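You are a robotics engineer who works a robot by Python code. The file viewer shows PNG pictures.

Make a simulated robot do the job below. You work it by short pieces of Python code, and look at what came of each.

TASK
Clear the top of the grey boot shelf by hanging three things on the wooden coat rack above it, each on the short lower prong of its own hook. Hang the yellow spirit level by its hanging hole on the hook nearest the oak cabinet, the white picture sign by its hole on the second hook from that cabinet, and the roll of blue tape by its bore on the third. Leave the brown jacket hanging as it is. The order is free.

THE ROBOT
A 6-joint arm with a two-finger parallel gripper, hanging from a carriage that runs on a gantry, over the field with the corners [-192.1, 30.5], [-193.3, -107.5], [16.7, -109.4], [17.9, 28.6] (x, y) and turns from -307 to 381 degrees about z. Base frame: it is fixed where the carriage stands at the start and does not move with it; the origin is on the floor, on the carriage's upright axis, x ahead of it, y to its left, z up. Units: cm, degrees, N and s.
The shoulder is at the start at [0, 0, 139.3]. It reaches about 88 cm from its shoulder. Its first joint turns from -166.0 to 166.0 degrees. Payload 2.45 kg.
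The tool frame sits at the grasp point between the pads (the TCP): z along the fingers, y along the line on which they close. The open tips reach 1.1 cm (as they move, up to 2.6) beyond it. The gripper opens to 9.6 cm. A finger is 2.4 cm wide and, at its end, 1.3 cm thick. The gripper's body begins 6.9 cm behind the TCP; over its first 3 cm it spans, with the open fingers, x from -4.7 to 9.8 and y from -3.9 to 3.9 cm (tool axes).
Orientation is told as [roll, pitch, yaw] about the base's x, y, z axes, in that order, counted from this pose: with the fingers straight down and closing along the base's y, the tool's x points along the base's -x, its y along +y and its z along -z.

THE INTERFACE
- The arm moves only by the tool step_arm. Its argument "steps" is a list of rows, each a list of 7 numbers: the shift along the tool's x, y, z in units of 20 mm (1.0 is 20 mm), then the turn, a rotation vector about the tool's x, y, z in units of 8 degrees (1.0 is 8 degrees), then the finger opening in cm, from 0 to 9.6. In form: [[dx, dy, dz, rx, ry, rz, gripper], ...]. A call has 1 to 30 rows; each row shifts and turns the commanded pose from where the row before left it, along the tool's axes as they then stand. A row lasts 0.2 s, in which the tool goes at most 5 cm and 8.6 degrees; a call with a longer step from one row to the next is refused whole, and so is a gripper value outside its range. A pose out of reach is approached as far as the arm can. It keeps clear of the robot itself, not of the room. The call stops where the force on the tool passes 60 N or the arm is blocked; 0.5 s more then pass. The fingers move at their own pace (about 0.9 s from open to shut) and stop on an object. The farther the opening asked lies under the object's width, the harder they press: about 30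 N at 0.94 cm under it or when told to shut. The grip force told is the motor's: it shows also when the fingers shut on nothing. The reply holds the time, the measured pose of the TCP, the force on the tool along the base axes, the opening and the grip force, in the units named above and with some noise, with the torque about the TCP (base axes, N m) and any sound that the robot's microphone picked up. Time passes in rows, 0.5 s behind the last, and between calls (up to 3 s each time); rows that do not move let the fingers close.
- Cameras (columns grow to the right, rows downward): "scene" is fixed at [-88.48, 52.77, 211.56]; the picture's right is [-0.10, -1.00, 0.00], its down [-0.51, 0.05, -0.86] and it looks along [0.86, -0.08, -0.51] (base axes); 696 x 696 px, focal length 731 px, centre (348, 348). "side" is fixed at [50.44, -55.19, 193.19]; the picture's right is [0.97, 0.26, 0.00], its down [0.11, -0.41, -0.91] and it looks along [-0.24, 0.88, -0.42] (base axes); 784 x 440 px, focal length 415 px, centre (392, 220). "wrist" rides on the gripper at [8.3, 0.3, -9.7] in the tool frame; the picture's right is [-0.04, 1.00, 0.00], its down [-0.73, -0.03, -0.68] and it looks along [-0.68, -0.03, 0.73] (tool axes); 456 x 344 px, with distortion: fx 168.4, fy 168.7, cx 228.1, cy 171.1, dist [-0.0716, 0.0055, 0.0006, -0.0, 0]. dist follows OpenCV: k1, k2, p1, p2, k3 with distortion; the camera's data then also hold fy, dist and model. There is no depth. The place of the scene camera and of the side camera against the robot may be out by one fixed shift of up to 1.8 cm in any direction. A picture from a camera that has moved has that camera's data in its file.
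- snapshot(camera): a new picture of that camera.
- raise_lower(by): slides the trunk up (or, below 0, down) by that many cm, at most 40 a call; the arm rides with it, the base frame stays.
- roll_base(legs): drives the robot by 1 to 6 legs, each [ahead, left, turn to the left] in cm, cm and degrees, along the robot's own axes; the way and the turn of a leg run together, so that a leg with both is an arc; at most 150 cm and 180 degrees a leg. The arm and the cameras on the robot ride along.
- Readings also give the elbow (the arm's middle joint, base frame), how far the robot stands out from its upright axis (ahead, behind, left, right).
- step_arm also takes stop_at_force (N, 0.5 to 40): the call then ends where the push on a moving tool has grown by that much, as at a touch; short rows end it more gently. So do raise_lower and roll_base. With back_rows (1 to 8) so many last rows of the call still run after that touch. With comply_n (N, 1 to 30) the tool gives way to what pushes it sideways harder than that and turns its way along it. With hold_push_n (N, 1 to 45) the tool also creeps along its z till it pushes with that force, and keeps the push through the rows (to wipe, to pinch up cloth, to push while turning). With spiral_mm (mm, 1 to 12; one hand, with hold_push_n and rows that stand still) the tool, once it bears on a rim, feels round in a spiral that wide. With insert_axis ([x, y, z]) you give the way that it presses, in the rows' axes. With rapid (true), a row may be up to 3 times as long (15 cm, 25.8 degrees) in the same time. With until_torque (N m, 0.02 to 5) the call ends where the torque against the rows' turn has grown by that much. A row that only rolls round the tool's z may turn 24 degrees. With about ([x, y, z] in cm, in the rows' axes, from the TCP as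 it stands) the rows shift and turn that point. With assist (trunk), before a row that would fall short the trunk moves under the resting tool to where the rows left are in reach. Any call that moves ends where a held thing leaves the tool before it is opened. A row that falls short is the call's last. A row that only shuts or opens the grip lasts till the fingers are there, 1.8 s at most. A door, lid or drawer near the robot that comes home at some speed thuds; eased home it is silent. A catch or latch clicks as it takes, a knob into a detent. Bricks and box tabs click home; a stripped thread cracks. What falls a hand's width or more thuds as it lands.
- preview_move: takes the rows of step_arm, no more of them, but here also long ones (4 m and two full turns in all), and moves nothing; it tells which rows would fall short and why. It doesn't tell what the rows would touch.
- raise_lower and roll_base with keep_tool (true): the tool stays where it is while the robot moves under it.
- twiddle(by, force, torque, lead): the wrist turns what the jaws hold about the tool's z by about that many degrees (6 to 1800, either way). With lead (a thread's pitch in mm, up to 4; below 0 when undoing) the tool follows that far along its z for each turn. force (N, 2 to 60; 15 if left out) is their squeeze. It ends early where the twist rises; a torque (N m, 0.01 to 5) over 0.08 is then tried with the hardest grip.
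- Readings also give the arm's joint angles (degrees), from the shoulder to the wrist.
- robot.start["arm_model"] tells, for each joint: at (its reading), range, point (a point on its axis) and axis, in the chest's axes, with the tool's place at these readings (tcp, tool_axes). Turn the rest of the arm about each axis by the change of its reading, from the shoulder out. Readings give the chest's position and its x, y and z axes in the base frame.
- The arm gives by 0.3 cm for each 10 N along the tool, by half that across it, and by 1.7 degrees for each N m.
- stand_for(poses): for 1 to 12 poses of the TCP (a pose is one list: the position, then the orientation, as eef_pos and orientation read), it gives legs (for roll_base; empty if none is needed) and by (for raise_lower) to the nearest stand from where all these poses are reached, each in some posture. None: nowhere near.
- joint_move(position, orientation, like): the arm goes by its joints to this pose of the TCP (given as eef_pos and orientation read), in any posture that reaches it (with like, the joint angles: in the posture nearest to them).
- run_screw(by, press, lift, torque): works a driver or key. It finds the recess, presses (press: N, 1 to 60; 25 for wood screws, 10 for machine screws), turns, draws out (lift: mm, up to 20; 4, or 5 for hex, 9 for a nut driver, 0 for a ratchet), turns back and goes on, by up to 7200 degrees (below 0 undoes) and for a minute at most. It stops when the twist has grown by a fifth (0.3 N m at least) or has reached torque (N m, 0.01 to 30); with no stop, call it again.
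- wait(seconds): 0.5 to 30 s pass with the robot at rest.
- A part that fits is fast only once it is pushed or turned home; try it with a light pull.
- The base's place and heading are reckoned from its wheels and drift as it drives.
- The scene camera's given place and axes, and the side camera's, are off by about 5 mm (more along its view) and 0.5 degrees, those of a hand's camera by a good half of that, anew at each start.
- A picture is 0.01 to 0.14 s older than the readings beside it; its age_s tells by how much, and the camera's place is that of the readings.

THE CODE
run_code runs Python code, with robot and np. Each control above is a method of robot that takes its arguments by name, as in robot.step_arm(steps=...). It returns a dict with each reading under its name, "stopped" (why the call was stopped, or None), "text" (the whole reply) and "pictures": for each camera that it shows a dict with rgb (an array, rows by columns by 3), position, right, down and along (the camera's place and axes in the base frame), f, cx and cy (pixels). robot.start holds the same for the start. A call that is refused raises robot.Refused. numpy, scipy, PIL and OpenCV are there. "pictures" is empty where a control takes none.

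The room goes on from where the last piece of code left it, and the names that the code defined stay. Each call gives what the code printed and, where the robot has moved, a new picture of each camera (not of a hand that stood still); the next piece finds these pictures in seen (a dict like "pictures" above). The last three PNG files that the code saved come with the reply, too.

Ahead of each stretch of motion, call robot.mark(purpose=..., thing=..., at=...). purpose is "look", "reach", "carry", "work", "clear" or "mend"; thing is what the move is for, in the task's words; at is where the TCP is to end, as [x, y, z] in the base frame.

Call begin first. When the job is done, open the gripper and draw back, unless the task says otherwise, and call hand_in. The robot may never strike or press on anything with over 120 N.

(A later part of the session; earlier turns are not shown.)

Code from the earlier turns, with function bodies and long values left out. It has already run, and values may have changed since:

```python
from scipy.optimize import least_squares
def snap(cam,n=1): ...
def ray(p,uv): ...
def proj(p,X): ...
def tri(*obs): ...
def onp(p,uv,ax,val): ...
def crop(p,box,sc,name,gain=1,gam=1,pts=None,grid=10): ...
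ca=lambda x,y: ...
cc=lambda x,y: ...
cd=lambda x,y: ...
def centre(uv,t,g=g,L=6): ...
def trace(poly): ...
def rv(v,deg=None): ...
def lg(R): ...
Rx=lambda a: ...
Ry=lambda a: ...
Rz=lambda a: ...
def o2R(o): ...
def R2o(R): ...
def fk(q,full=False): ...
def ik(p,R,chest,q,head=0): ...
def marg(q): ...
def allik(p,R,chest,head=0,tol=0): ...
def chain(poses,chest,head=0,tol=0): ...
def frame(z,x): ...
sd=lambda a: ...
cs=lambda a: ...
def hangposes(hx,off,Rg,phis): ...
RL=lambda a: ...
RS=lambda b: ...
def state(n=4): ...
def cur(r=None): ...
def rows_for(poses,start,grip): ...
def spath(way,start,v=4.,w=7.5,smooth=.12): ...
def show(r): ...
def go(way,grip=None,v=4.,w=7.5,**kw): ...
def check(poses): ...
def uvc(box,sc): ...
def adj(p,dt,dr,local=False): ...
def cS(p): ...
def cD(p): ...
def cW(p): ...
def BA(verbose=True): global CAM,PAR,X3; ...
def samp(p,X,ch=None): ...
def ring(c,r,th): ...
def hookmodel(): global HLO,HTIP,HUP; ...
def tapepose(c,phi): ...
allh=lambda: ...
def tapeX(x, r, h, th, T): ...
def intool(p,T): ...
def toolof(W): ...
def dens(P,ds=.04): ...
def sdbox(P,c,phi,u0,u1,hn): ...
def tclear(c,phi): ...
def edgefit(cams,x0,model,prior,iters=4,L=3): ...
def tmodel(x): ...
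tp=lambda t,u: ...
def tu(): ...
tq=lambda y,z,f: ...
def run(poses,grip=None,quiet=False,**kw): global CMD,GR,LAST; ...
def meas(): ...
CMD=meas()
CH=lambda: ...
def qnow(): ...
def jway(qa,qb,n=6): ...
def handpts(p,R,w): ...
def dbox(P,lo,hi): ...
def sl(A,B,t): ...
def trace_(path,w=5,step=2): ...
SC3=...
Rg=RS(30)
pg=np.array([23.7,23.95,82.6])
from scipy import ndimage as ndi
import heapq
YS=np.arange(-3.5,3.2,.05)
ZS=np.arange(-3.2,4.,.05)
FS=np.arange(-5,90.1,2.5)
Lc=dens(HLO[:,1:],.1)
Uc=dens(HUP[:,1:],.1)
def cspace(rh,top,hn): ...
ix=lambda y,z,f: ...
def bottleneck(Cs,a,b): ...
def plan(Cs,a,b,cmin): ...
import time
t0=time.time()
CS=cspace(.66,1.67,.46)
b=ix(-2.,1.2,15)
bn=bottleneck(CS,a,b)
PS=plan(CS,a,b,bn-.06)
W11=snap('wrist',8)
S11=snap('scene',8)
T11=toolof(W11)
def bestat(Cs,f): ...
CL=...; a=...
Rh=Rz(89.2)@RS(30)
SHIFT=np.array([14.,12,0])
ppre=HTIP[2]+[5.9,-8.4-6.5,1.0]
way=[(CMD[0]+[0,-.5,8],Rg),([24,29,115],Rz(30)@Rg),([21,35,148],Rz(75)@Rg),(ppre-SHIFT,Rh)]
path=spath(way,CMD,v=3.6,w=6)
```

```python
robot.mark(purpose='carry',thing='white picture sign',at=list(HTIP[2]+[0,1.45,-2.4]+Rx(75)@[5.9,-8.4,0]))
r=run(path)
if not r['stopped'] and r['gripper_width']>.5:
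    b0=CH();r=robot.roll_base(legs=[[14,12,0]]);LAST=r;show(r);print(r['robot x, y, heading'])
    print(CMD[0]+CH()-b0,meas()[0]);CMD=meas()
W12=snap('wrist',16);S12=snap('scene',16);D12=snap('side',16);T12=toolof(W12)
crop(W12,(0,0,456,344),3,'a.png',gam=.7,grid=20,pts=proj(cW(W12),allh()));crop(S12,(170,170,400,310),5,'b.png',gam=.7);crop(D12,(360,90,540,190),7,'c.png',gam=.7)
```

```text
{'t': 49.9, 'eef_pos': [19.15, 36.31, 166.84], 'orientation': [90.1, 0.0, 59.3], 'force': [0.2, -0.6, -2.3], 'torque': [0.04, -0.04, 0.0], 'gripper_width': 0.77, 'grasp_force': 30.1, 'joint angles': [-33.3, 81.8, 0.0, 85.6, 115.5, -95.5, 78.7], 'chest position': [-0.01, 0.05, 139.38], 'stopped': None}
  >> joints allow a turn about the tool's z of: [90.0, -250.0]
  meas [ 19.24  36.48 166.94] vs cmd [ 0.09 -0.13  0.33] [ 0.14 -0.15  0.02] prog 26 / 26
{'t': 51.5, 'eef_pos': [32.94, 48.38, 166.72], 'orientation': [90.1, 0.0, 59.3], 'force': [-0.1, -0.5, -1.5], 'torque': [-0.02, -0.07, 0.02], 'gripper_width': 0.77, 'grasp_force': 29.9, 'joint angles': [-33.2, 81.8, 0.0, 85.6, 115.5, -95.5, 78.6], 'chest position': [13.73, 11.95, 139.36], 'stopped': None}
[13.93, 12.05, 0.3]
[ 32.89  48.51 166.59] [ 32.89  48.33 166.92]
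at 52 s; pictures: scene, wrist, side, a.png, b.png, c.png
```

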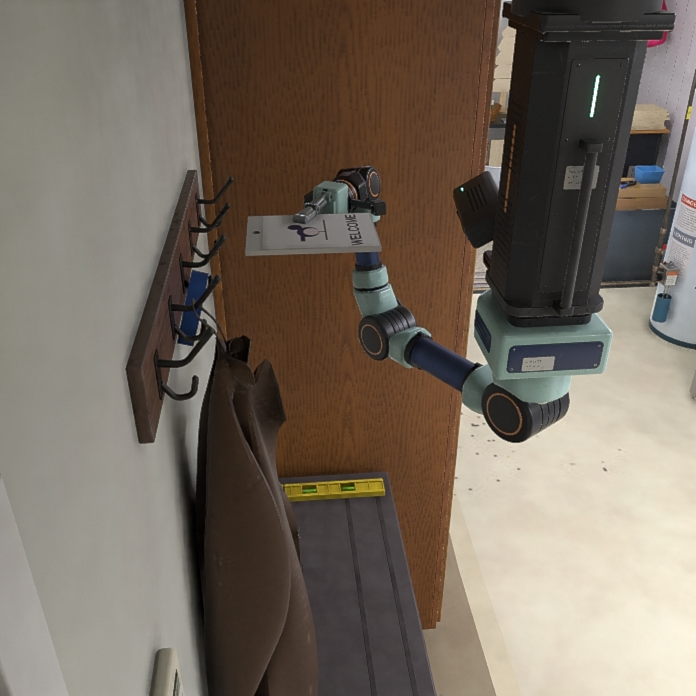

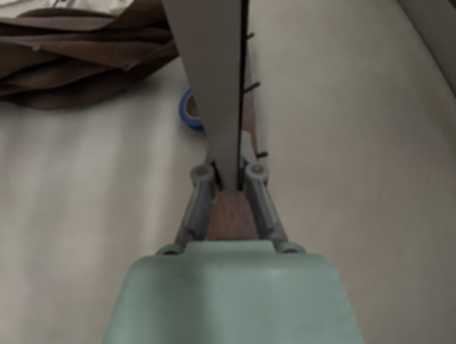

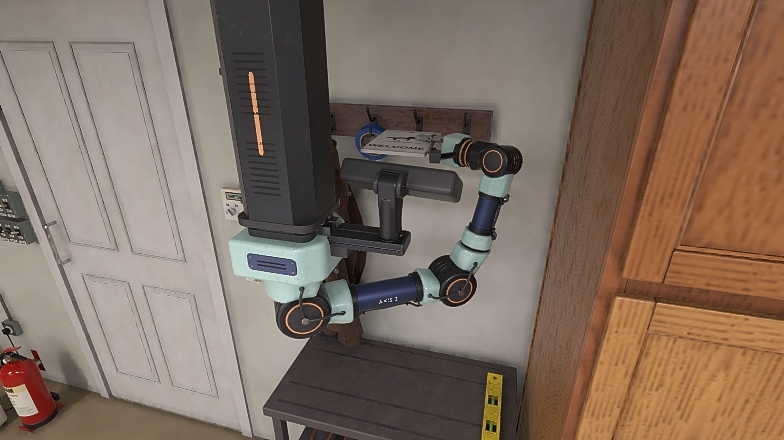

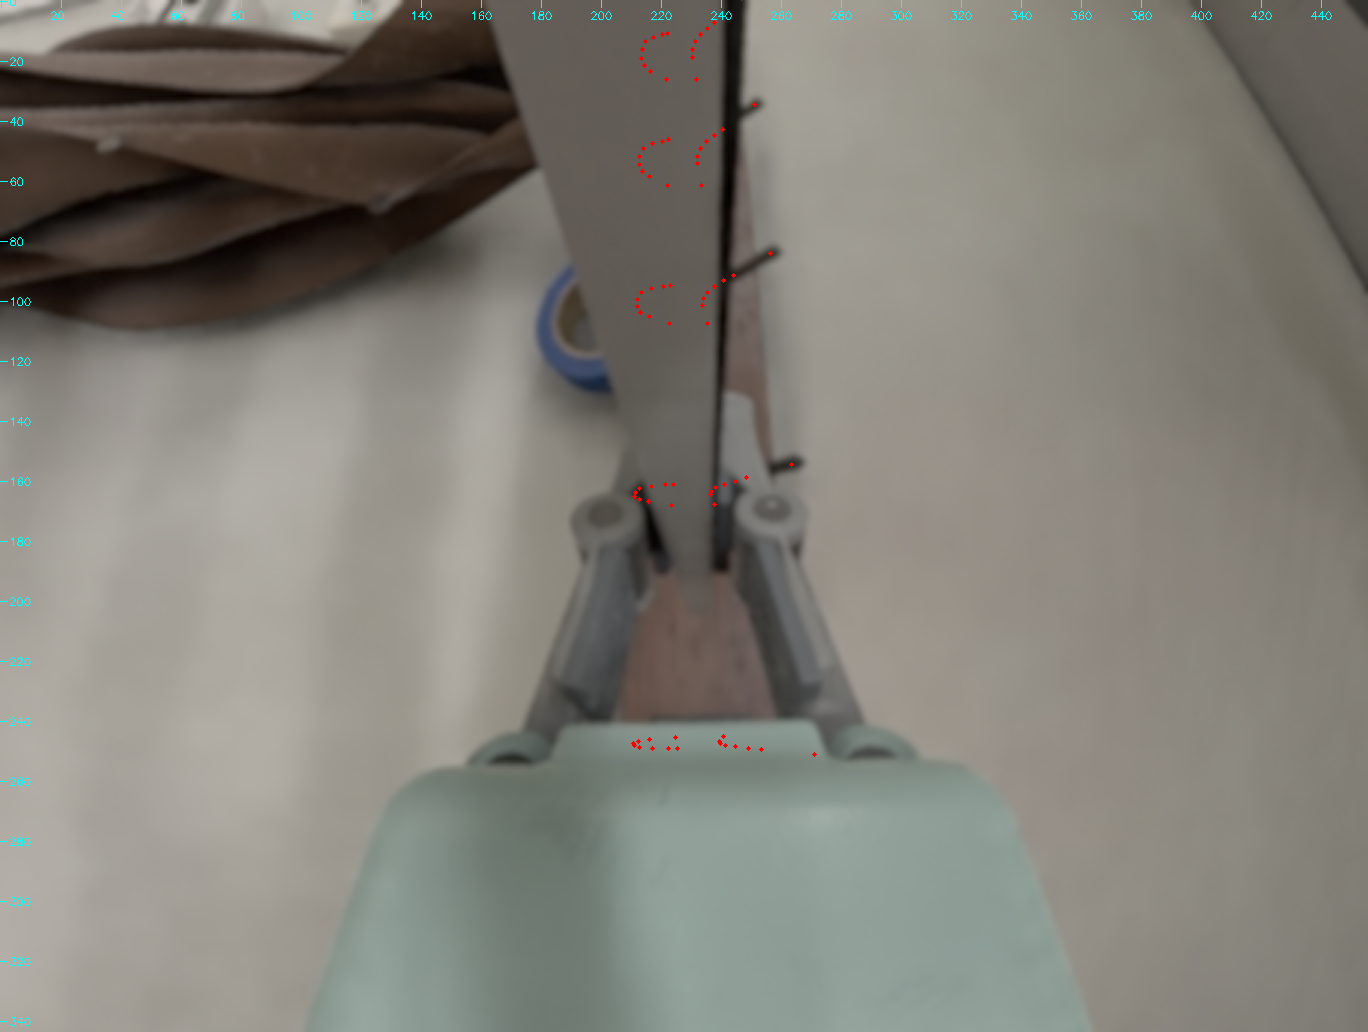

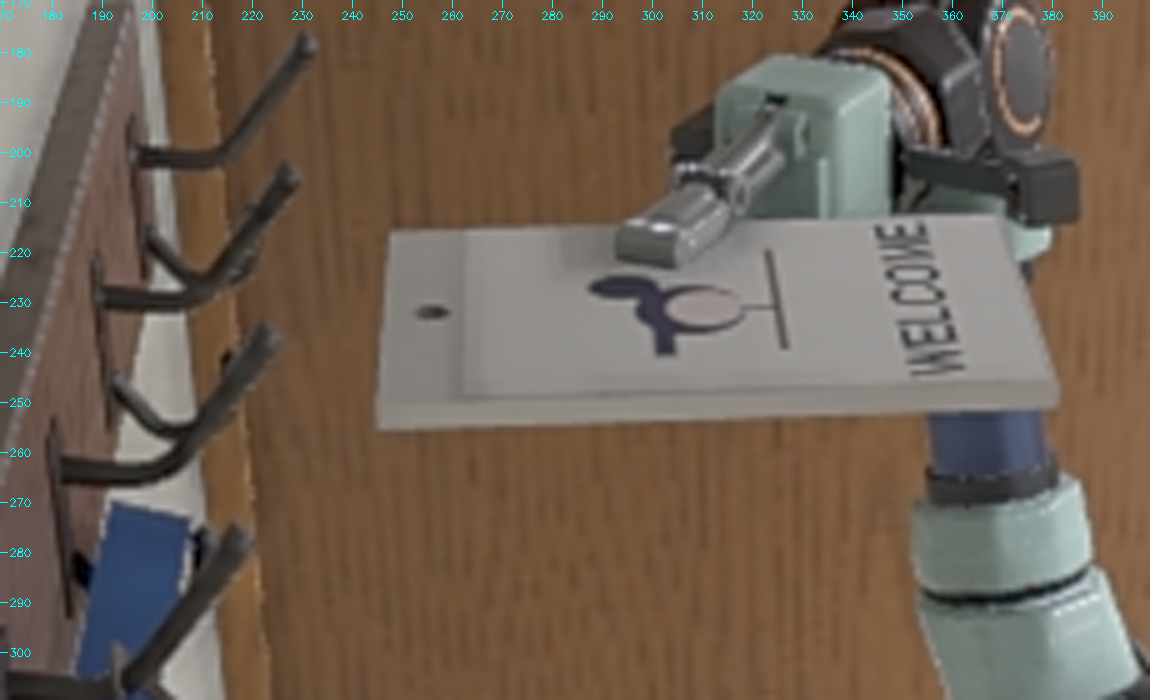

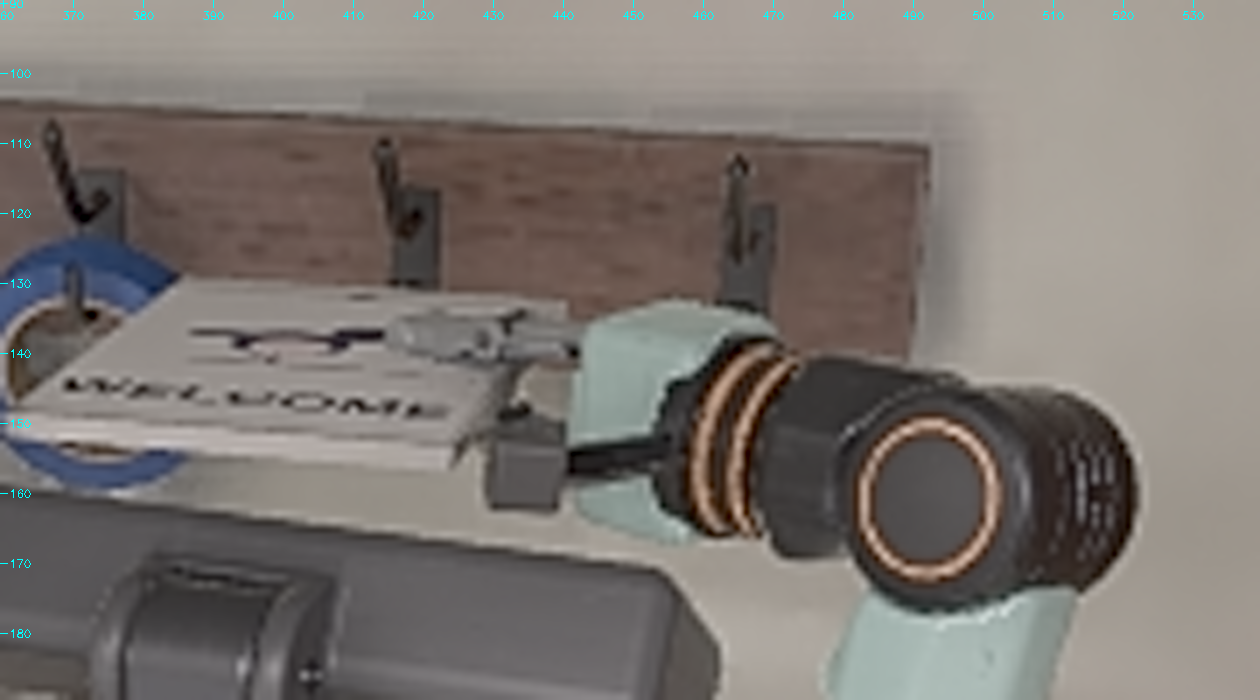

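```python
a12=uvc((170,170),5);d12=uvc((360,90),7);hw=7.82;ut=1.67;ub=-19.97
so=[((0,0,.45),a12(432,313)),((hw,ut,.45),a12(390,231)),((-hw,ut,.45),a12(377,402)),((-hw,ut,-.45),a12(378,430)),((hw,ub,.45),a12(1001,214)),((-hw,ub,.45),a12(1059,379)),((-hw,ub,-.45),a12(1058,406))]
do=[((0,0,.45),d12(363,297)),((-hw,ut,.45),d12(187,277)),((hw,ut,.45),d12(570,300)),((hw,ub,.45),d12(453,445)),((hw,ub,-.45),d12(452,469))]
def fitpose(obs,p0,R0_):
    f=lambda x:np.concatenate([proj(c,x[:3]+rv(x[3:]+1e-12)@R0_@np.array(P,float))[0]-uv for c,P,uv in obs])
    o=least_squares(f,np.r_[p0,0,0,0]);print('res',o.fun);return o.x[:3],rv(o.x[3:])@R0_
ph,Rs=fitpose([(CAM['S'],*o) for o in so]+[(CAM['D'],*o) for o in do],[27,57,167],np.eye(3));print(ph,np.degrees(lg(Rs)))
hin=T11[1].T@(np.array([32.44,29.36,82.85])-T11[0]);print('kin',hin,T12[0]+T12[1]@hin,'vis',T12[1].T@(ph-T12[0]))
SM=np.array([(0,0,.45)]+[(a,u,n) for a in(hw,-hw) for u in(ut,ub) for n in(.45,-.45)])
crop(S12,(205,195,290,265),12,'a.png',gam=.7,pts=proj(CAM['S'],np.r_[SM@Rs.T+ph,allh()]));crop(D12,(355,105,450,162),13,'b.png',gam=.7,pts=proj(CAM['D'],np.r_[SM@Rs.T+ph,allh()]))
crop(W12,(200,70,290,220),7,'c.png',gam=.6,pts=proj(cW(W12),np.r_[SM@Rs.T+ph,[X3['up2'],X3['up3']]]))
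```

```text
res [ 0.06 -0.24 -0.27  0.35 -0.7   0.34 -0.48  0.1   0.69 -0.1   0.47  0.15  0.55  0.06  0.29 -0.23 -0.1  -0.59 -0.03  0.07  0.33 -0.23  0.31  0.18]
[ 27.5   56.9  166.53] [-0.29  0.35 -0.96]
kin [-4.6  -0.06  8.92] [ 27.58  56.85 166.87] vis [-4.6  -0.4   9.01]
at 52 s; pictures: a.png, b.png, c.png
```

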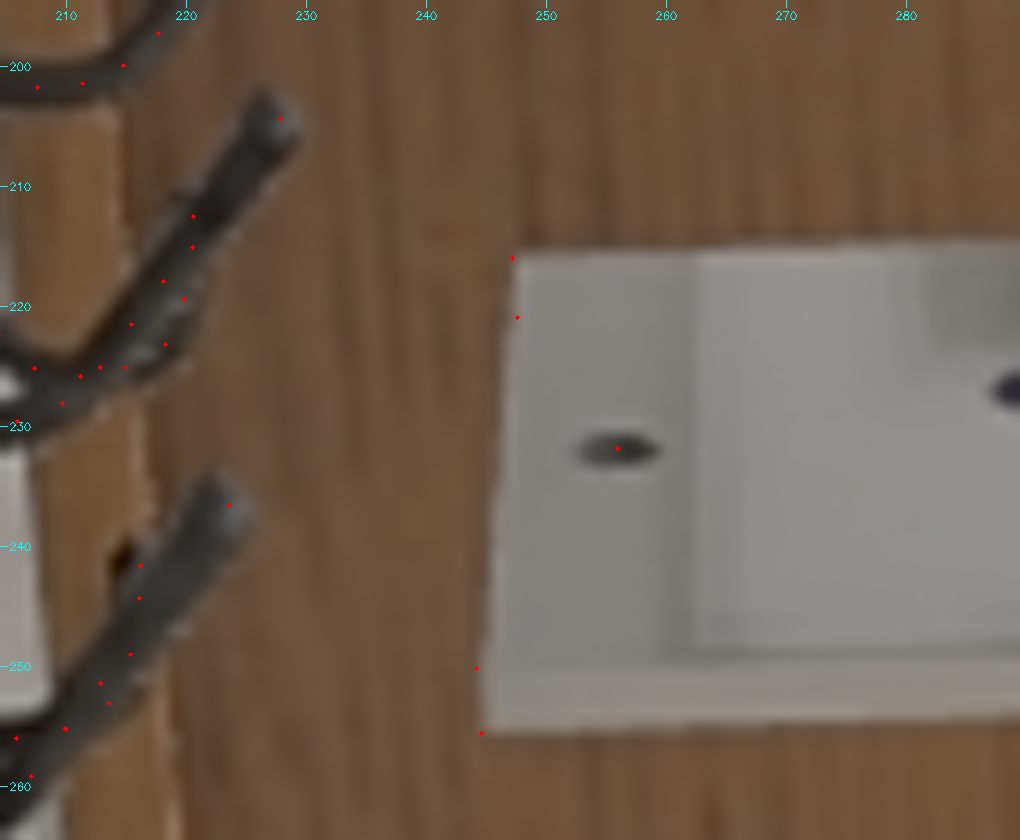

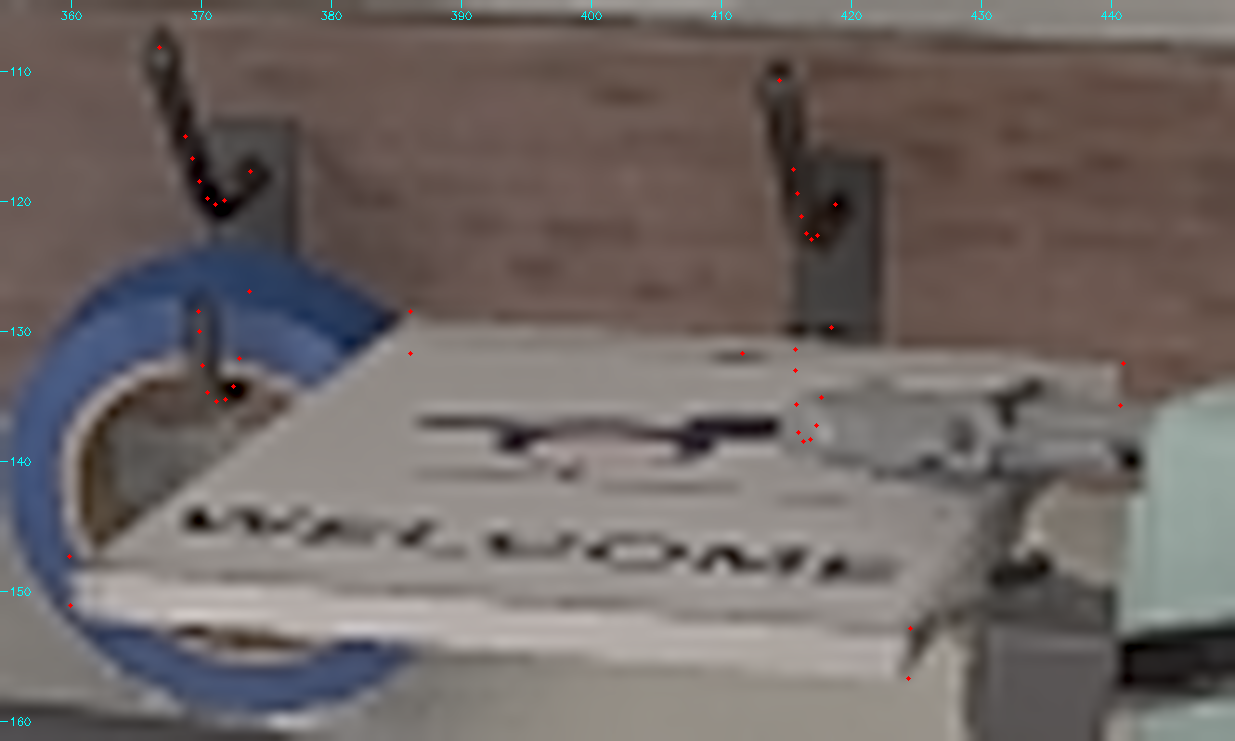

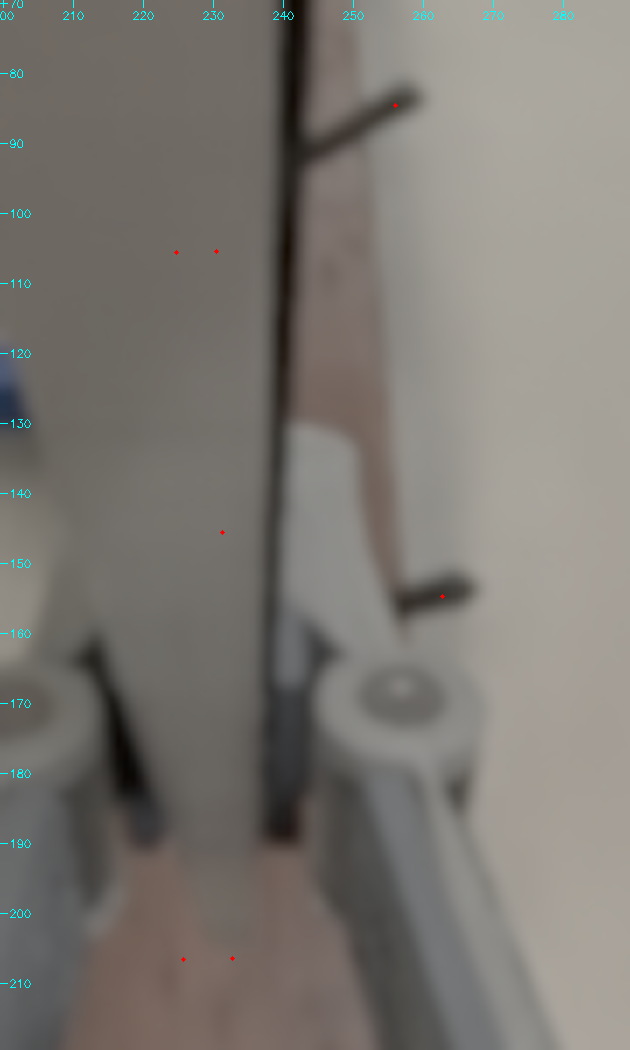

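```python
RW=Rz(-.52)
def sethold(h,Rs):
    global OFF,RREL
    OFF=Rs.T@(CMD[0]-h);RREL=Rs.T@CMD[1]
def hp_(y,z,f,x=0):
    Rs=RW@Rx(f+1e-9);return (TIP+RW@np.array([x,y,z])+Rs@OFF,Rs@RREL)
def where(T):
    Rs=T[1]@RREL.T;h=RW.T@(T[0]-Rs@OFF-TIP);M=RW.T@Rs;return np.r_[h,np.degrees(np.arctan2(M[2,1],M[1,1]))]
TIP=np.array([27.25,63.52,165.62]);sethold(np.array([27.52,56.9,166.53]),Rs)
ps=[hp_(y,1.05,0) for y in(-6.25,-5.75,-5.25,-4.75,-4.25,-3.75,-3.25,-2.75,-2.3,-1.9,-1.5,-1.15,-.85,-.6,-.35,-.15)]+[hp_(-.03,.98,0)]
r=run(ps,stop_at_force=3);print(where(meas()))
def look(n=12):
    global Wn,Sn,Dn
    Wn=snap('wrist',n);Sn=snap('scene',n);Dn=snap('side',n)
look()
def objpts(M,T=None):
    T=T or CMD;Rs=T[1]@RREL.T;return M@Rs.T+T[0]-Rs@OFF
P_=np.r_[objpts(SM),[TIP]]
crop(Sn,(180,195,265,265),12,'a.png',gam=.7,pts=proj(CAM['S'],P_));crop(Dn,(355,105,450,162),13,'b.png',gam=.7,pts=proj(CAM['D'],P_))
crop(Wn,(200,50,290,220),6,'c.png',gam=.6,pts=proj(cW(Wn),np.r_[P_,[X3['up2'],X3['up3']]]))
```

```text
{'t': 55.4, 'eef_pos': [32.66, 55.09, 166.85], 'orientation': [89.9, -0.4, 59.7], 'force': [-0.2, 0.6, -1.7], 'torque': [0.05, -0.08, -0.01], 'gripper_width': 0.77, 'grasp_force': 29.9, 'joint angles': [-39.9, 84.6, 0.0, 74.8, 108.6, -96.8, 70.1], 'chest position': [13.78, 11.98, 139.36], 'stopped': None}
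  >> joints allow a turn about the tool's z of: [100.0, -240.0]
  meas [ 32.77  55.11 166.85] vs cmd [ 0.09  0.15 -0.13] [0.05 0.07 0.03] prog 17 / 17
[0.08 0.12 0.87 0.05]
at 55 s; pictures: scene, wrist, side, a.png, b.png, c.png
```

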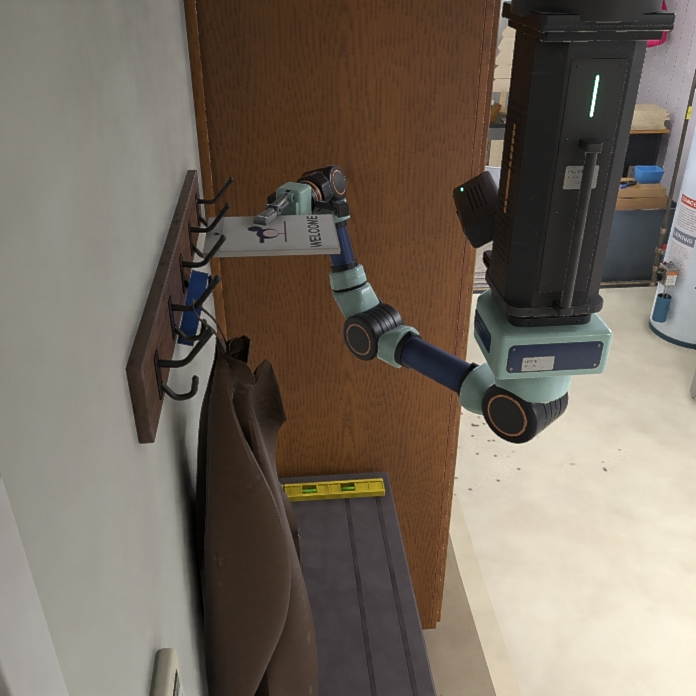

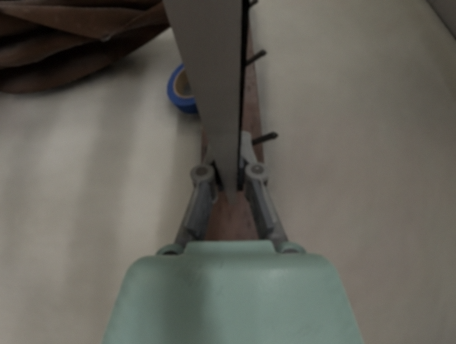

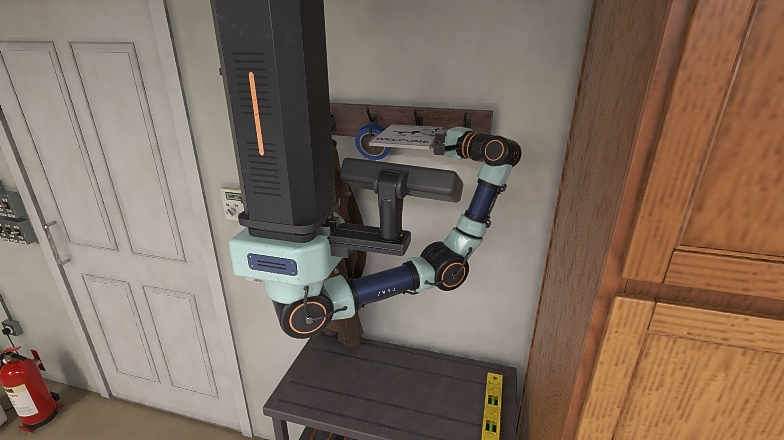

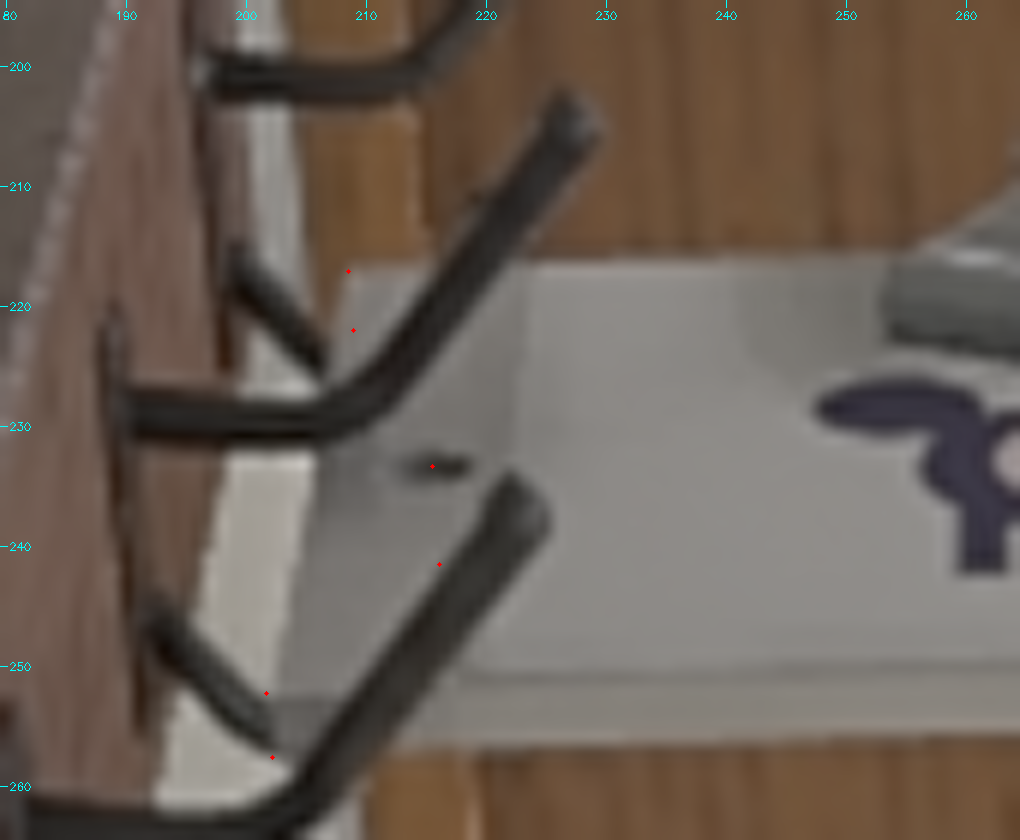

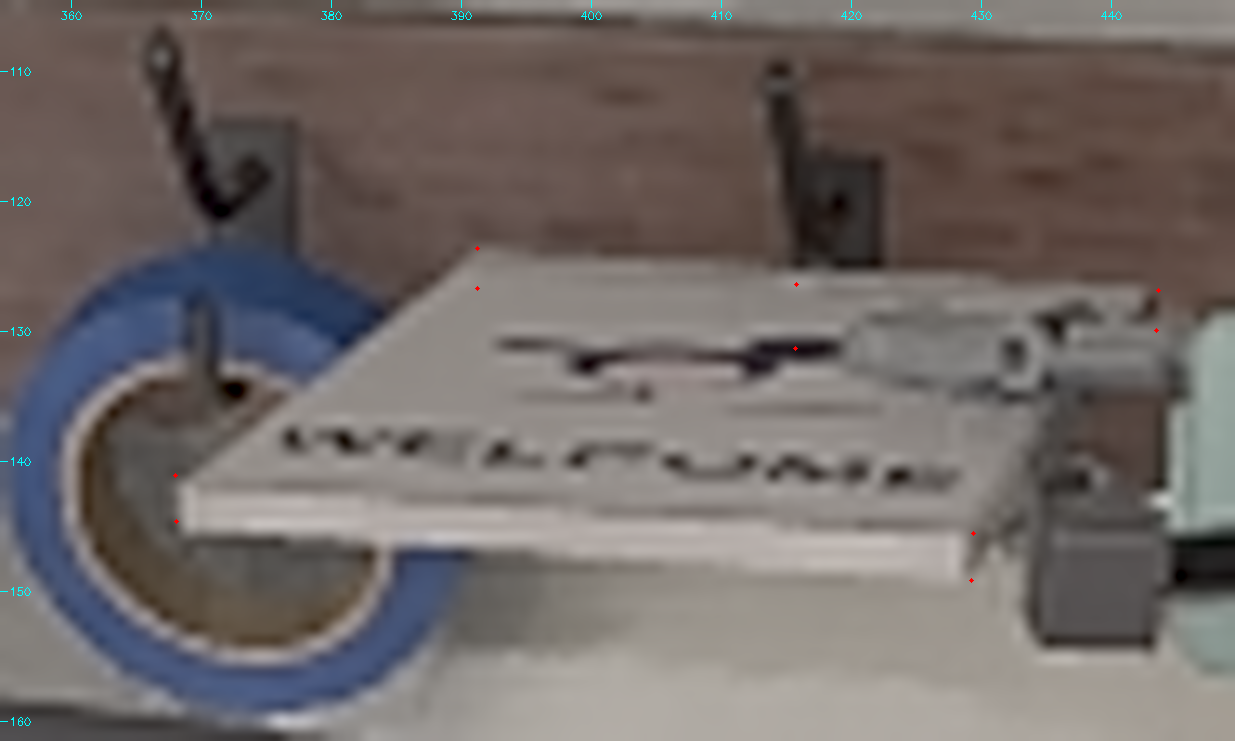

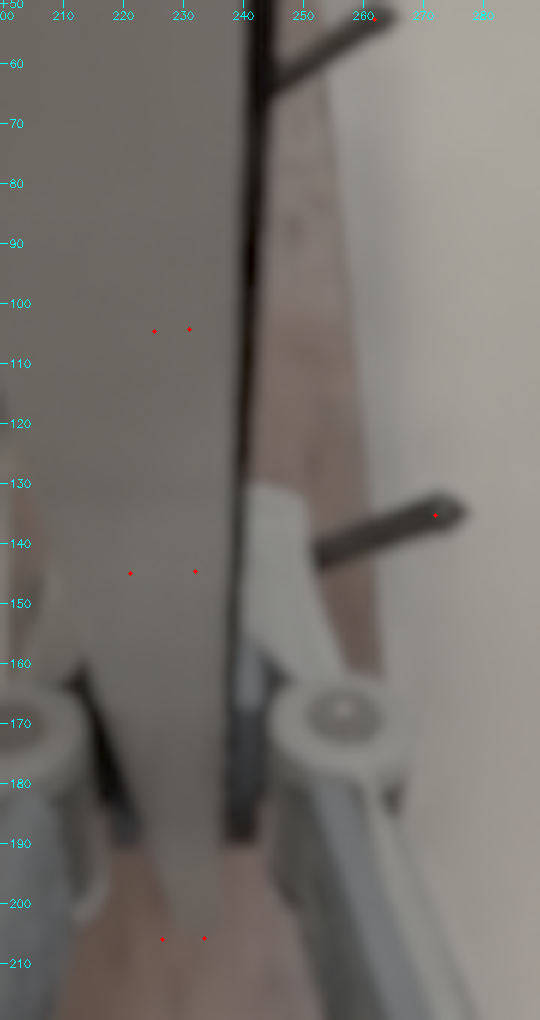

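```python
def interp(keys,n):
    keys=np.array(keys,float);return np.array([[np.interp(t,range(len(keys)),keys[:,j]) for j in range(keys.shape[1])] for t in np.linspace(0,len(keys)-1,n+1)[1:]])
ks=interp([(-.03,.98,0),(0,.75,0),(0,.5,1),(0,.2,4),(.01,-.1,7),(.06,-.4,10),(.13,-.7,12),(.2,-1,14)],13)
r=run([hp_(*k) for k in ks]+[hp_(*ks[-1])]*3,stop_at_force=3);print(where(meas()))
look();P_=np.r_[objpts(SM),[TIP]]
crop(Sn,(180,205,265,275),12,'a.png',gam=.7,pts=proj(CAM['S'],P_));crop(Dn,(355,105,450,162),13,'b.png',gam=.7,pts=proj(CAM['D'],P_))
```

```text
{'t': 58.8, 'eef_pos': [32.71, 55.21, 162.78], 'orientation': [96.9, -12.4, 59.0], 'force': [-0.2, 0.4, -2.1], 'torque': [0.02, -0.11, 0.0], 'gripper_width': 0.77, 'grasp_force': 29.6, 'joint angles': [-40.5, 74.6, 0.0, 83.0, 110.9, -91.3, 56.5], 'chest position': [13.78, 11.98, 139.36], 'stopped': None}
  >> mean force: [-0.1, 0.05, -1.67]
  >> joints allow a turn about the tool's z of: [110.0, -220.0]
  meas [ 32.78  55.35 162.73] vs cmd [ 0.09 -0.   -0.2 ] [-0.21 -0.13 -0.  ] prog 16 / 16
[ 0.09  0.2  -1.25 13.79]
at 59 s; pictures: scene, wrist, side, a.png, b.png
```

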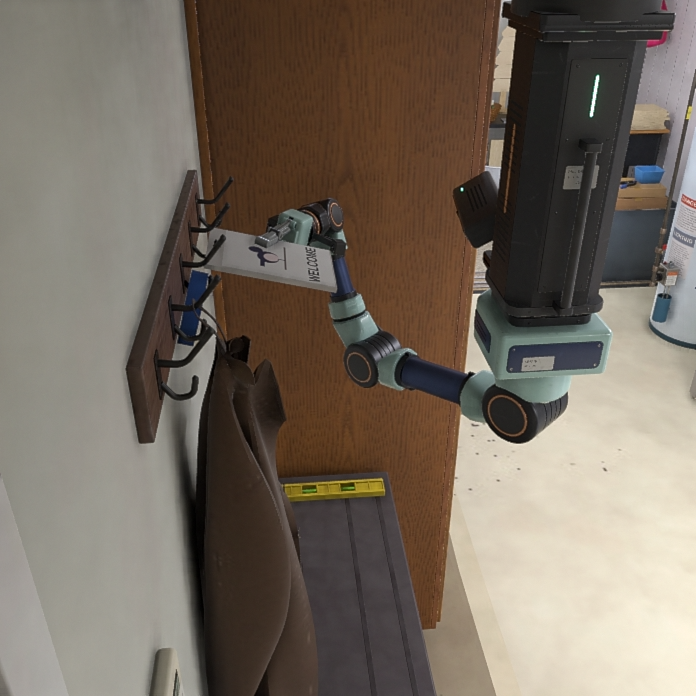

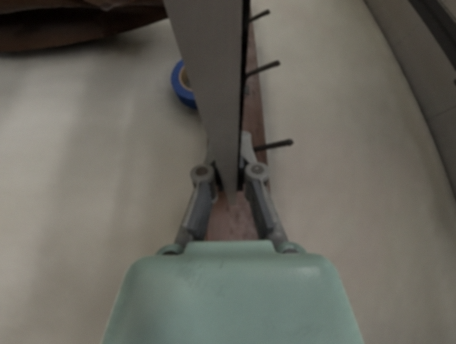

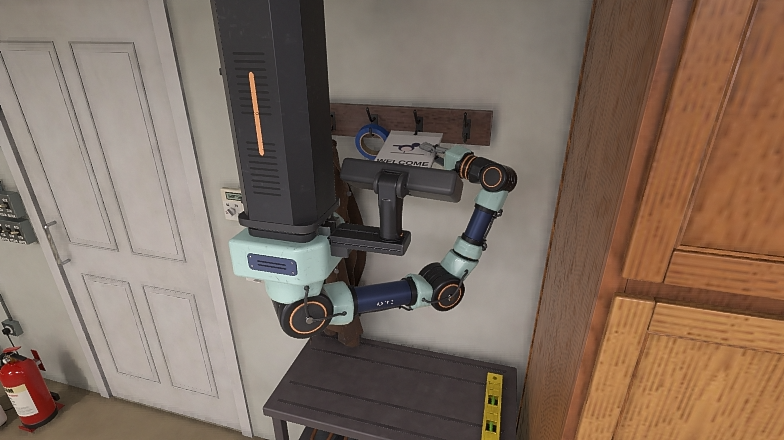

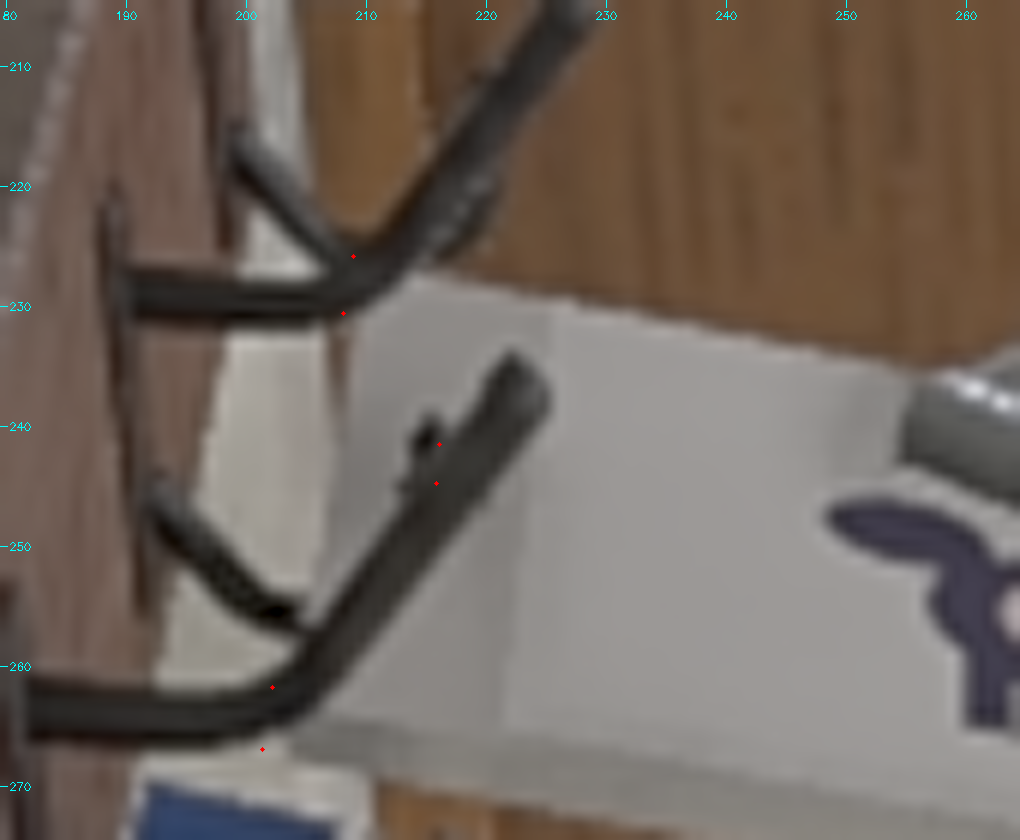

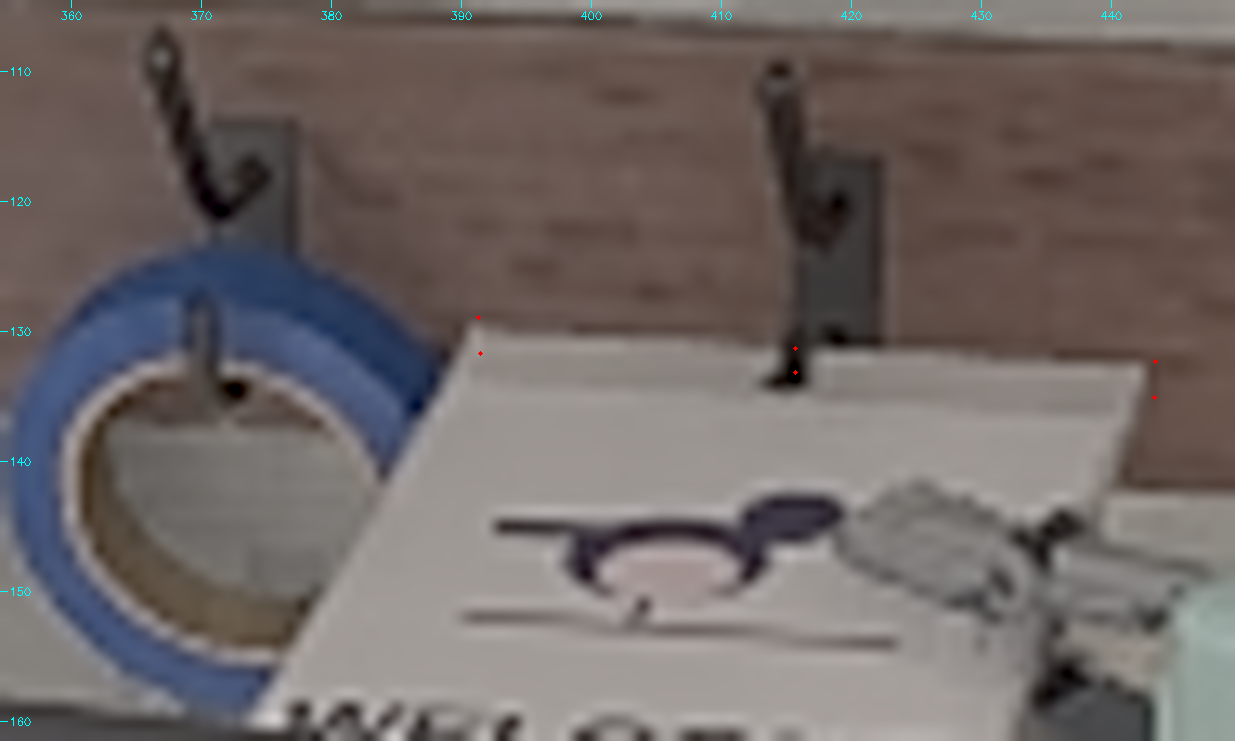

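```python
TIP=TIP+[.12,0,.12]
ks=interp([(.2,-1.12,14),(.28,-1.35,19),(.38,-1.6,27),(.5,-1.82,36),(.66,-2.0,46),(.86,-2.15,55),(1.08,-2.28,64),(1.3,-2.37,71),(1.55,-2.44,78)],20)
ps=[hp_(*k) for k in ks];check(ps)
r=run(ps+ps[-1:]*3,stop_at_force=3.5);print(where(meas()))
look();P_=np.r_[objpts(SM),[TIP]]
crop(Sn,(170,205,275,355),7,'a.png',gam=.7,pts=proj(CAM['S'],P_));crop(Dn,(355,105,450,162),13,'b.png',gam=.7,pts=proj(CAM['D'],P_))
```

```text
check n 20 margin 19.2 maxjump 5.6 [-51.  70.   0.  54. 131. -96. -32.]
{'t': 61.1, 'eef_pos': [32.82, 56.49, 159.69], 'orientation': [107.5, -27.7, 54.9], 'force': [-0.8, 0.3, -0.4], 'torque': [-0.02, -0.04, -0.03], 'gripper_width': 0.77, 'grasp_force': 29.9, 'joint angles': [-42.5, 67.0, 0.0, 84.5, 115.3, -85.9, 34.7], 'chest position': [13.78, 11.98, 139.36], 'stopped': "stopped in row 8: the force on the tool changed by as much as was asked; the commanded pose now lies on the row's line, as far along as the tool got"}
  >> joints allow a turn about the tool's z of: [130.0, -200.0]
  >> stopped in row 8: the force on the tool changed by as much as was asked; the commanded pose now lies on the row's line, as far along as the tool got
  meas [ 32.93  56.57 159.74] vs cmd [ 0.12  0.01 -0.04] [-0.39  0.32 -0.28] prog 6.5 / 23
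[ 0.18  0.52 -1.79 31.99]
at 61 s; pictures: scene, wrist, side, a.png, b.png
```

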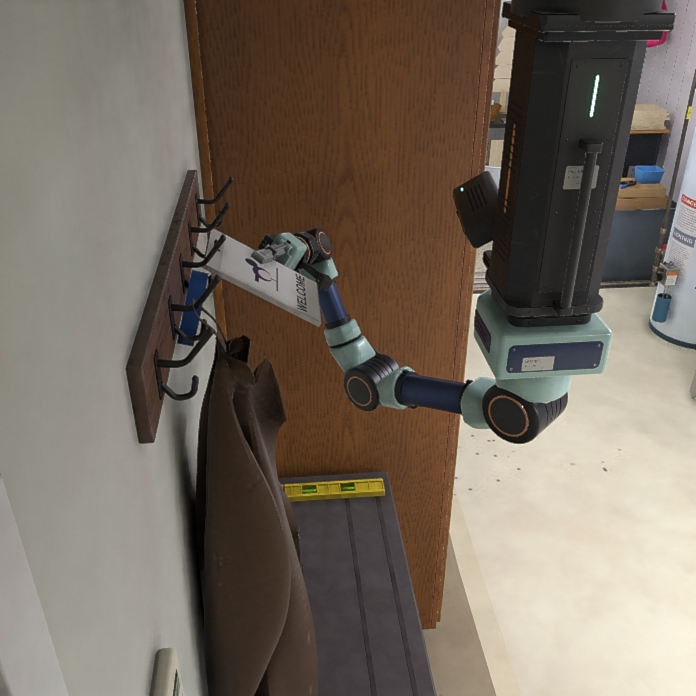

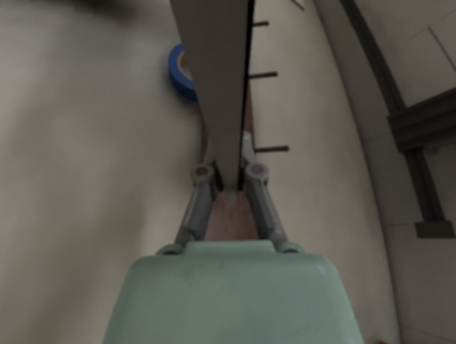

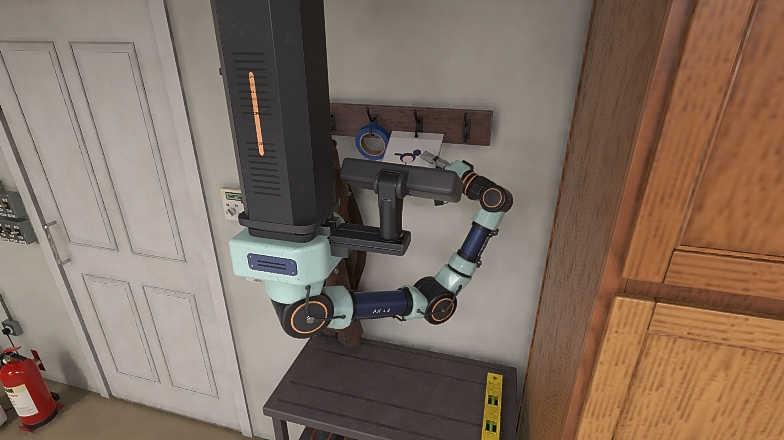

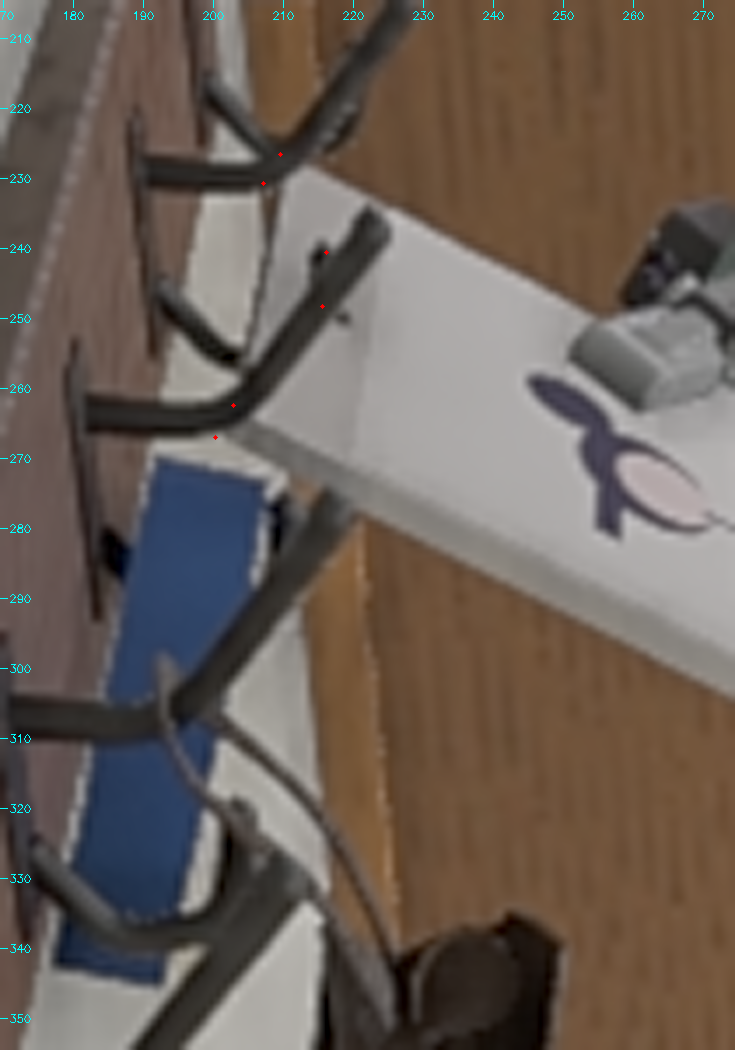

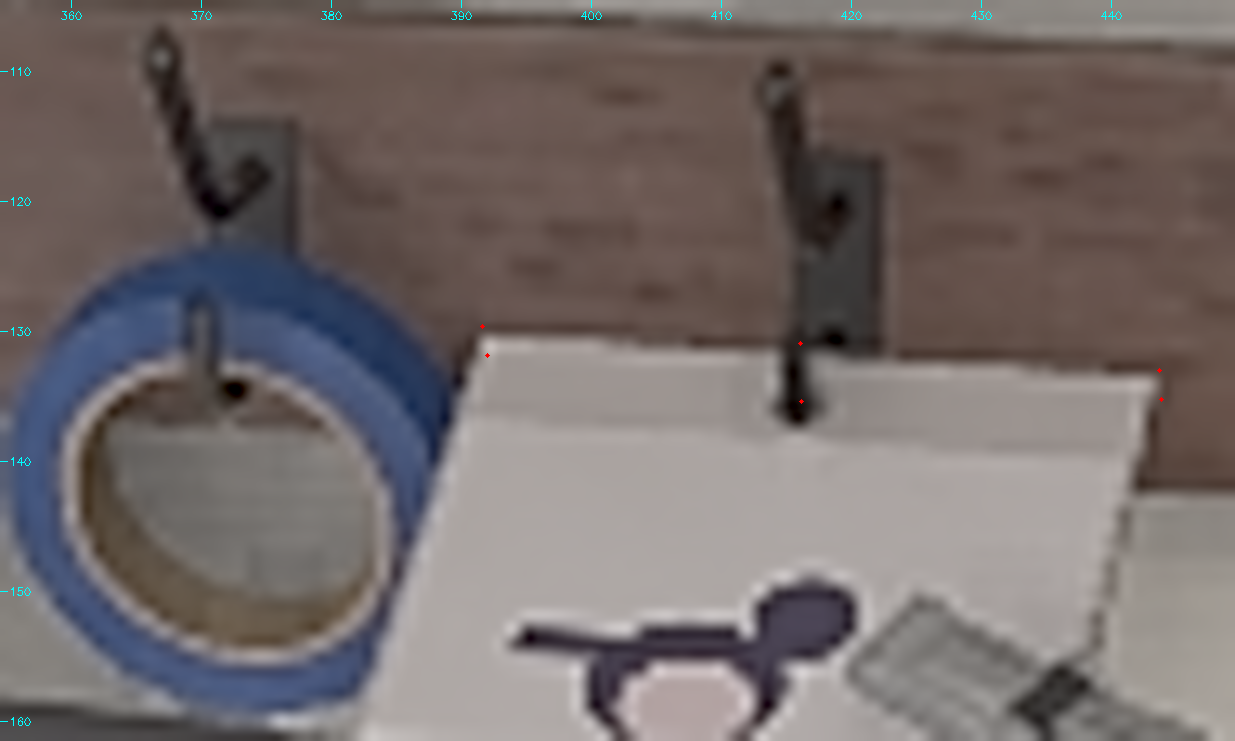

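```python
def shifted(ks,du): return [(y+du*cs(f),z+du*sd(f),f) for y,z,f in ks]
ks=shifted(interp([(.45,-1.73,32.5),(.5,-1.82,36),(.58,-1.91,41),(.66,-2.0,46),(.76,-2.08,51),(.86,-2.15,55)],8),.17)
ps=[hp_(*k) for k in ks]
r=run(ps+ps[-1:]*3,stop_at_force=4.5);print(where(meas()))
look();P_=np.r_[objpts(SM),[TIP]]
crop(Sn,(170,205,275,355),7,'a.png',gam=.7,pts=proj(CAM['S'],P_));crop(Dn,(355,105,450,162),13,'b.png',gam=.7,pts=proj(CAM['D'],P_))
```

```text
{'t': 63.5, 'eef_pos': [32.85, 59.23, 156.91], 'orientation': [125.4, -45.1, 43.9], 'force': [-0.5, -0.2, -0.6], 'torque': [-0.01, -0.07, -0.02], 'gripper_width': 0.77, 'grasp_force': 29.9, 'joint angles': [-46.7, 63.5, 0.0, 76.7, 123.1, -85.4, 3.2], 'chest position': [13.78, 11.98, 139.37], 'stopped': None}
  >> mean force: [-0.11, 0.79, -1.17]
  >> joints allow a turn about the tool's z of: [170.0, -170.0]
  meas [ 32.87  59.29 156.98] vs cmd [ 0.03  0.03 -0.02] [-0.54  0.42 -0.55] prog 11 / 11
[ 0.13  1.11 -2.04 54.45]
at 64 s; pictures: scene, wrist, side, a.png, b.png
```

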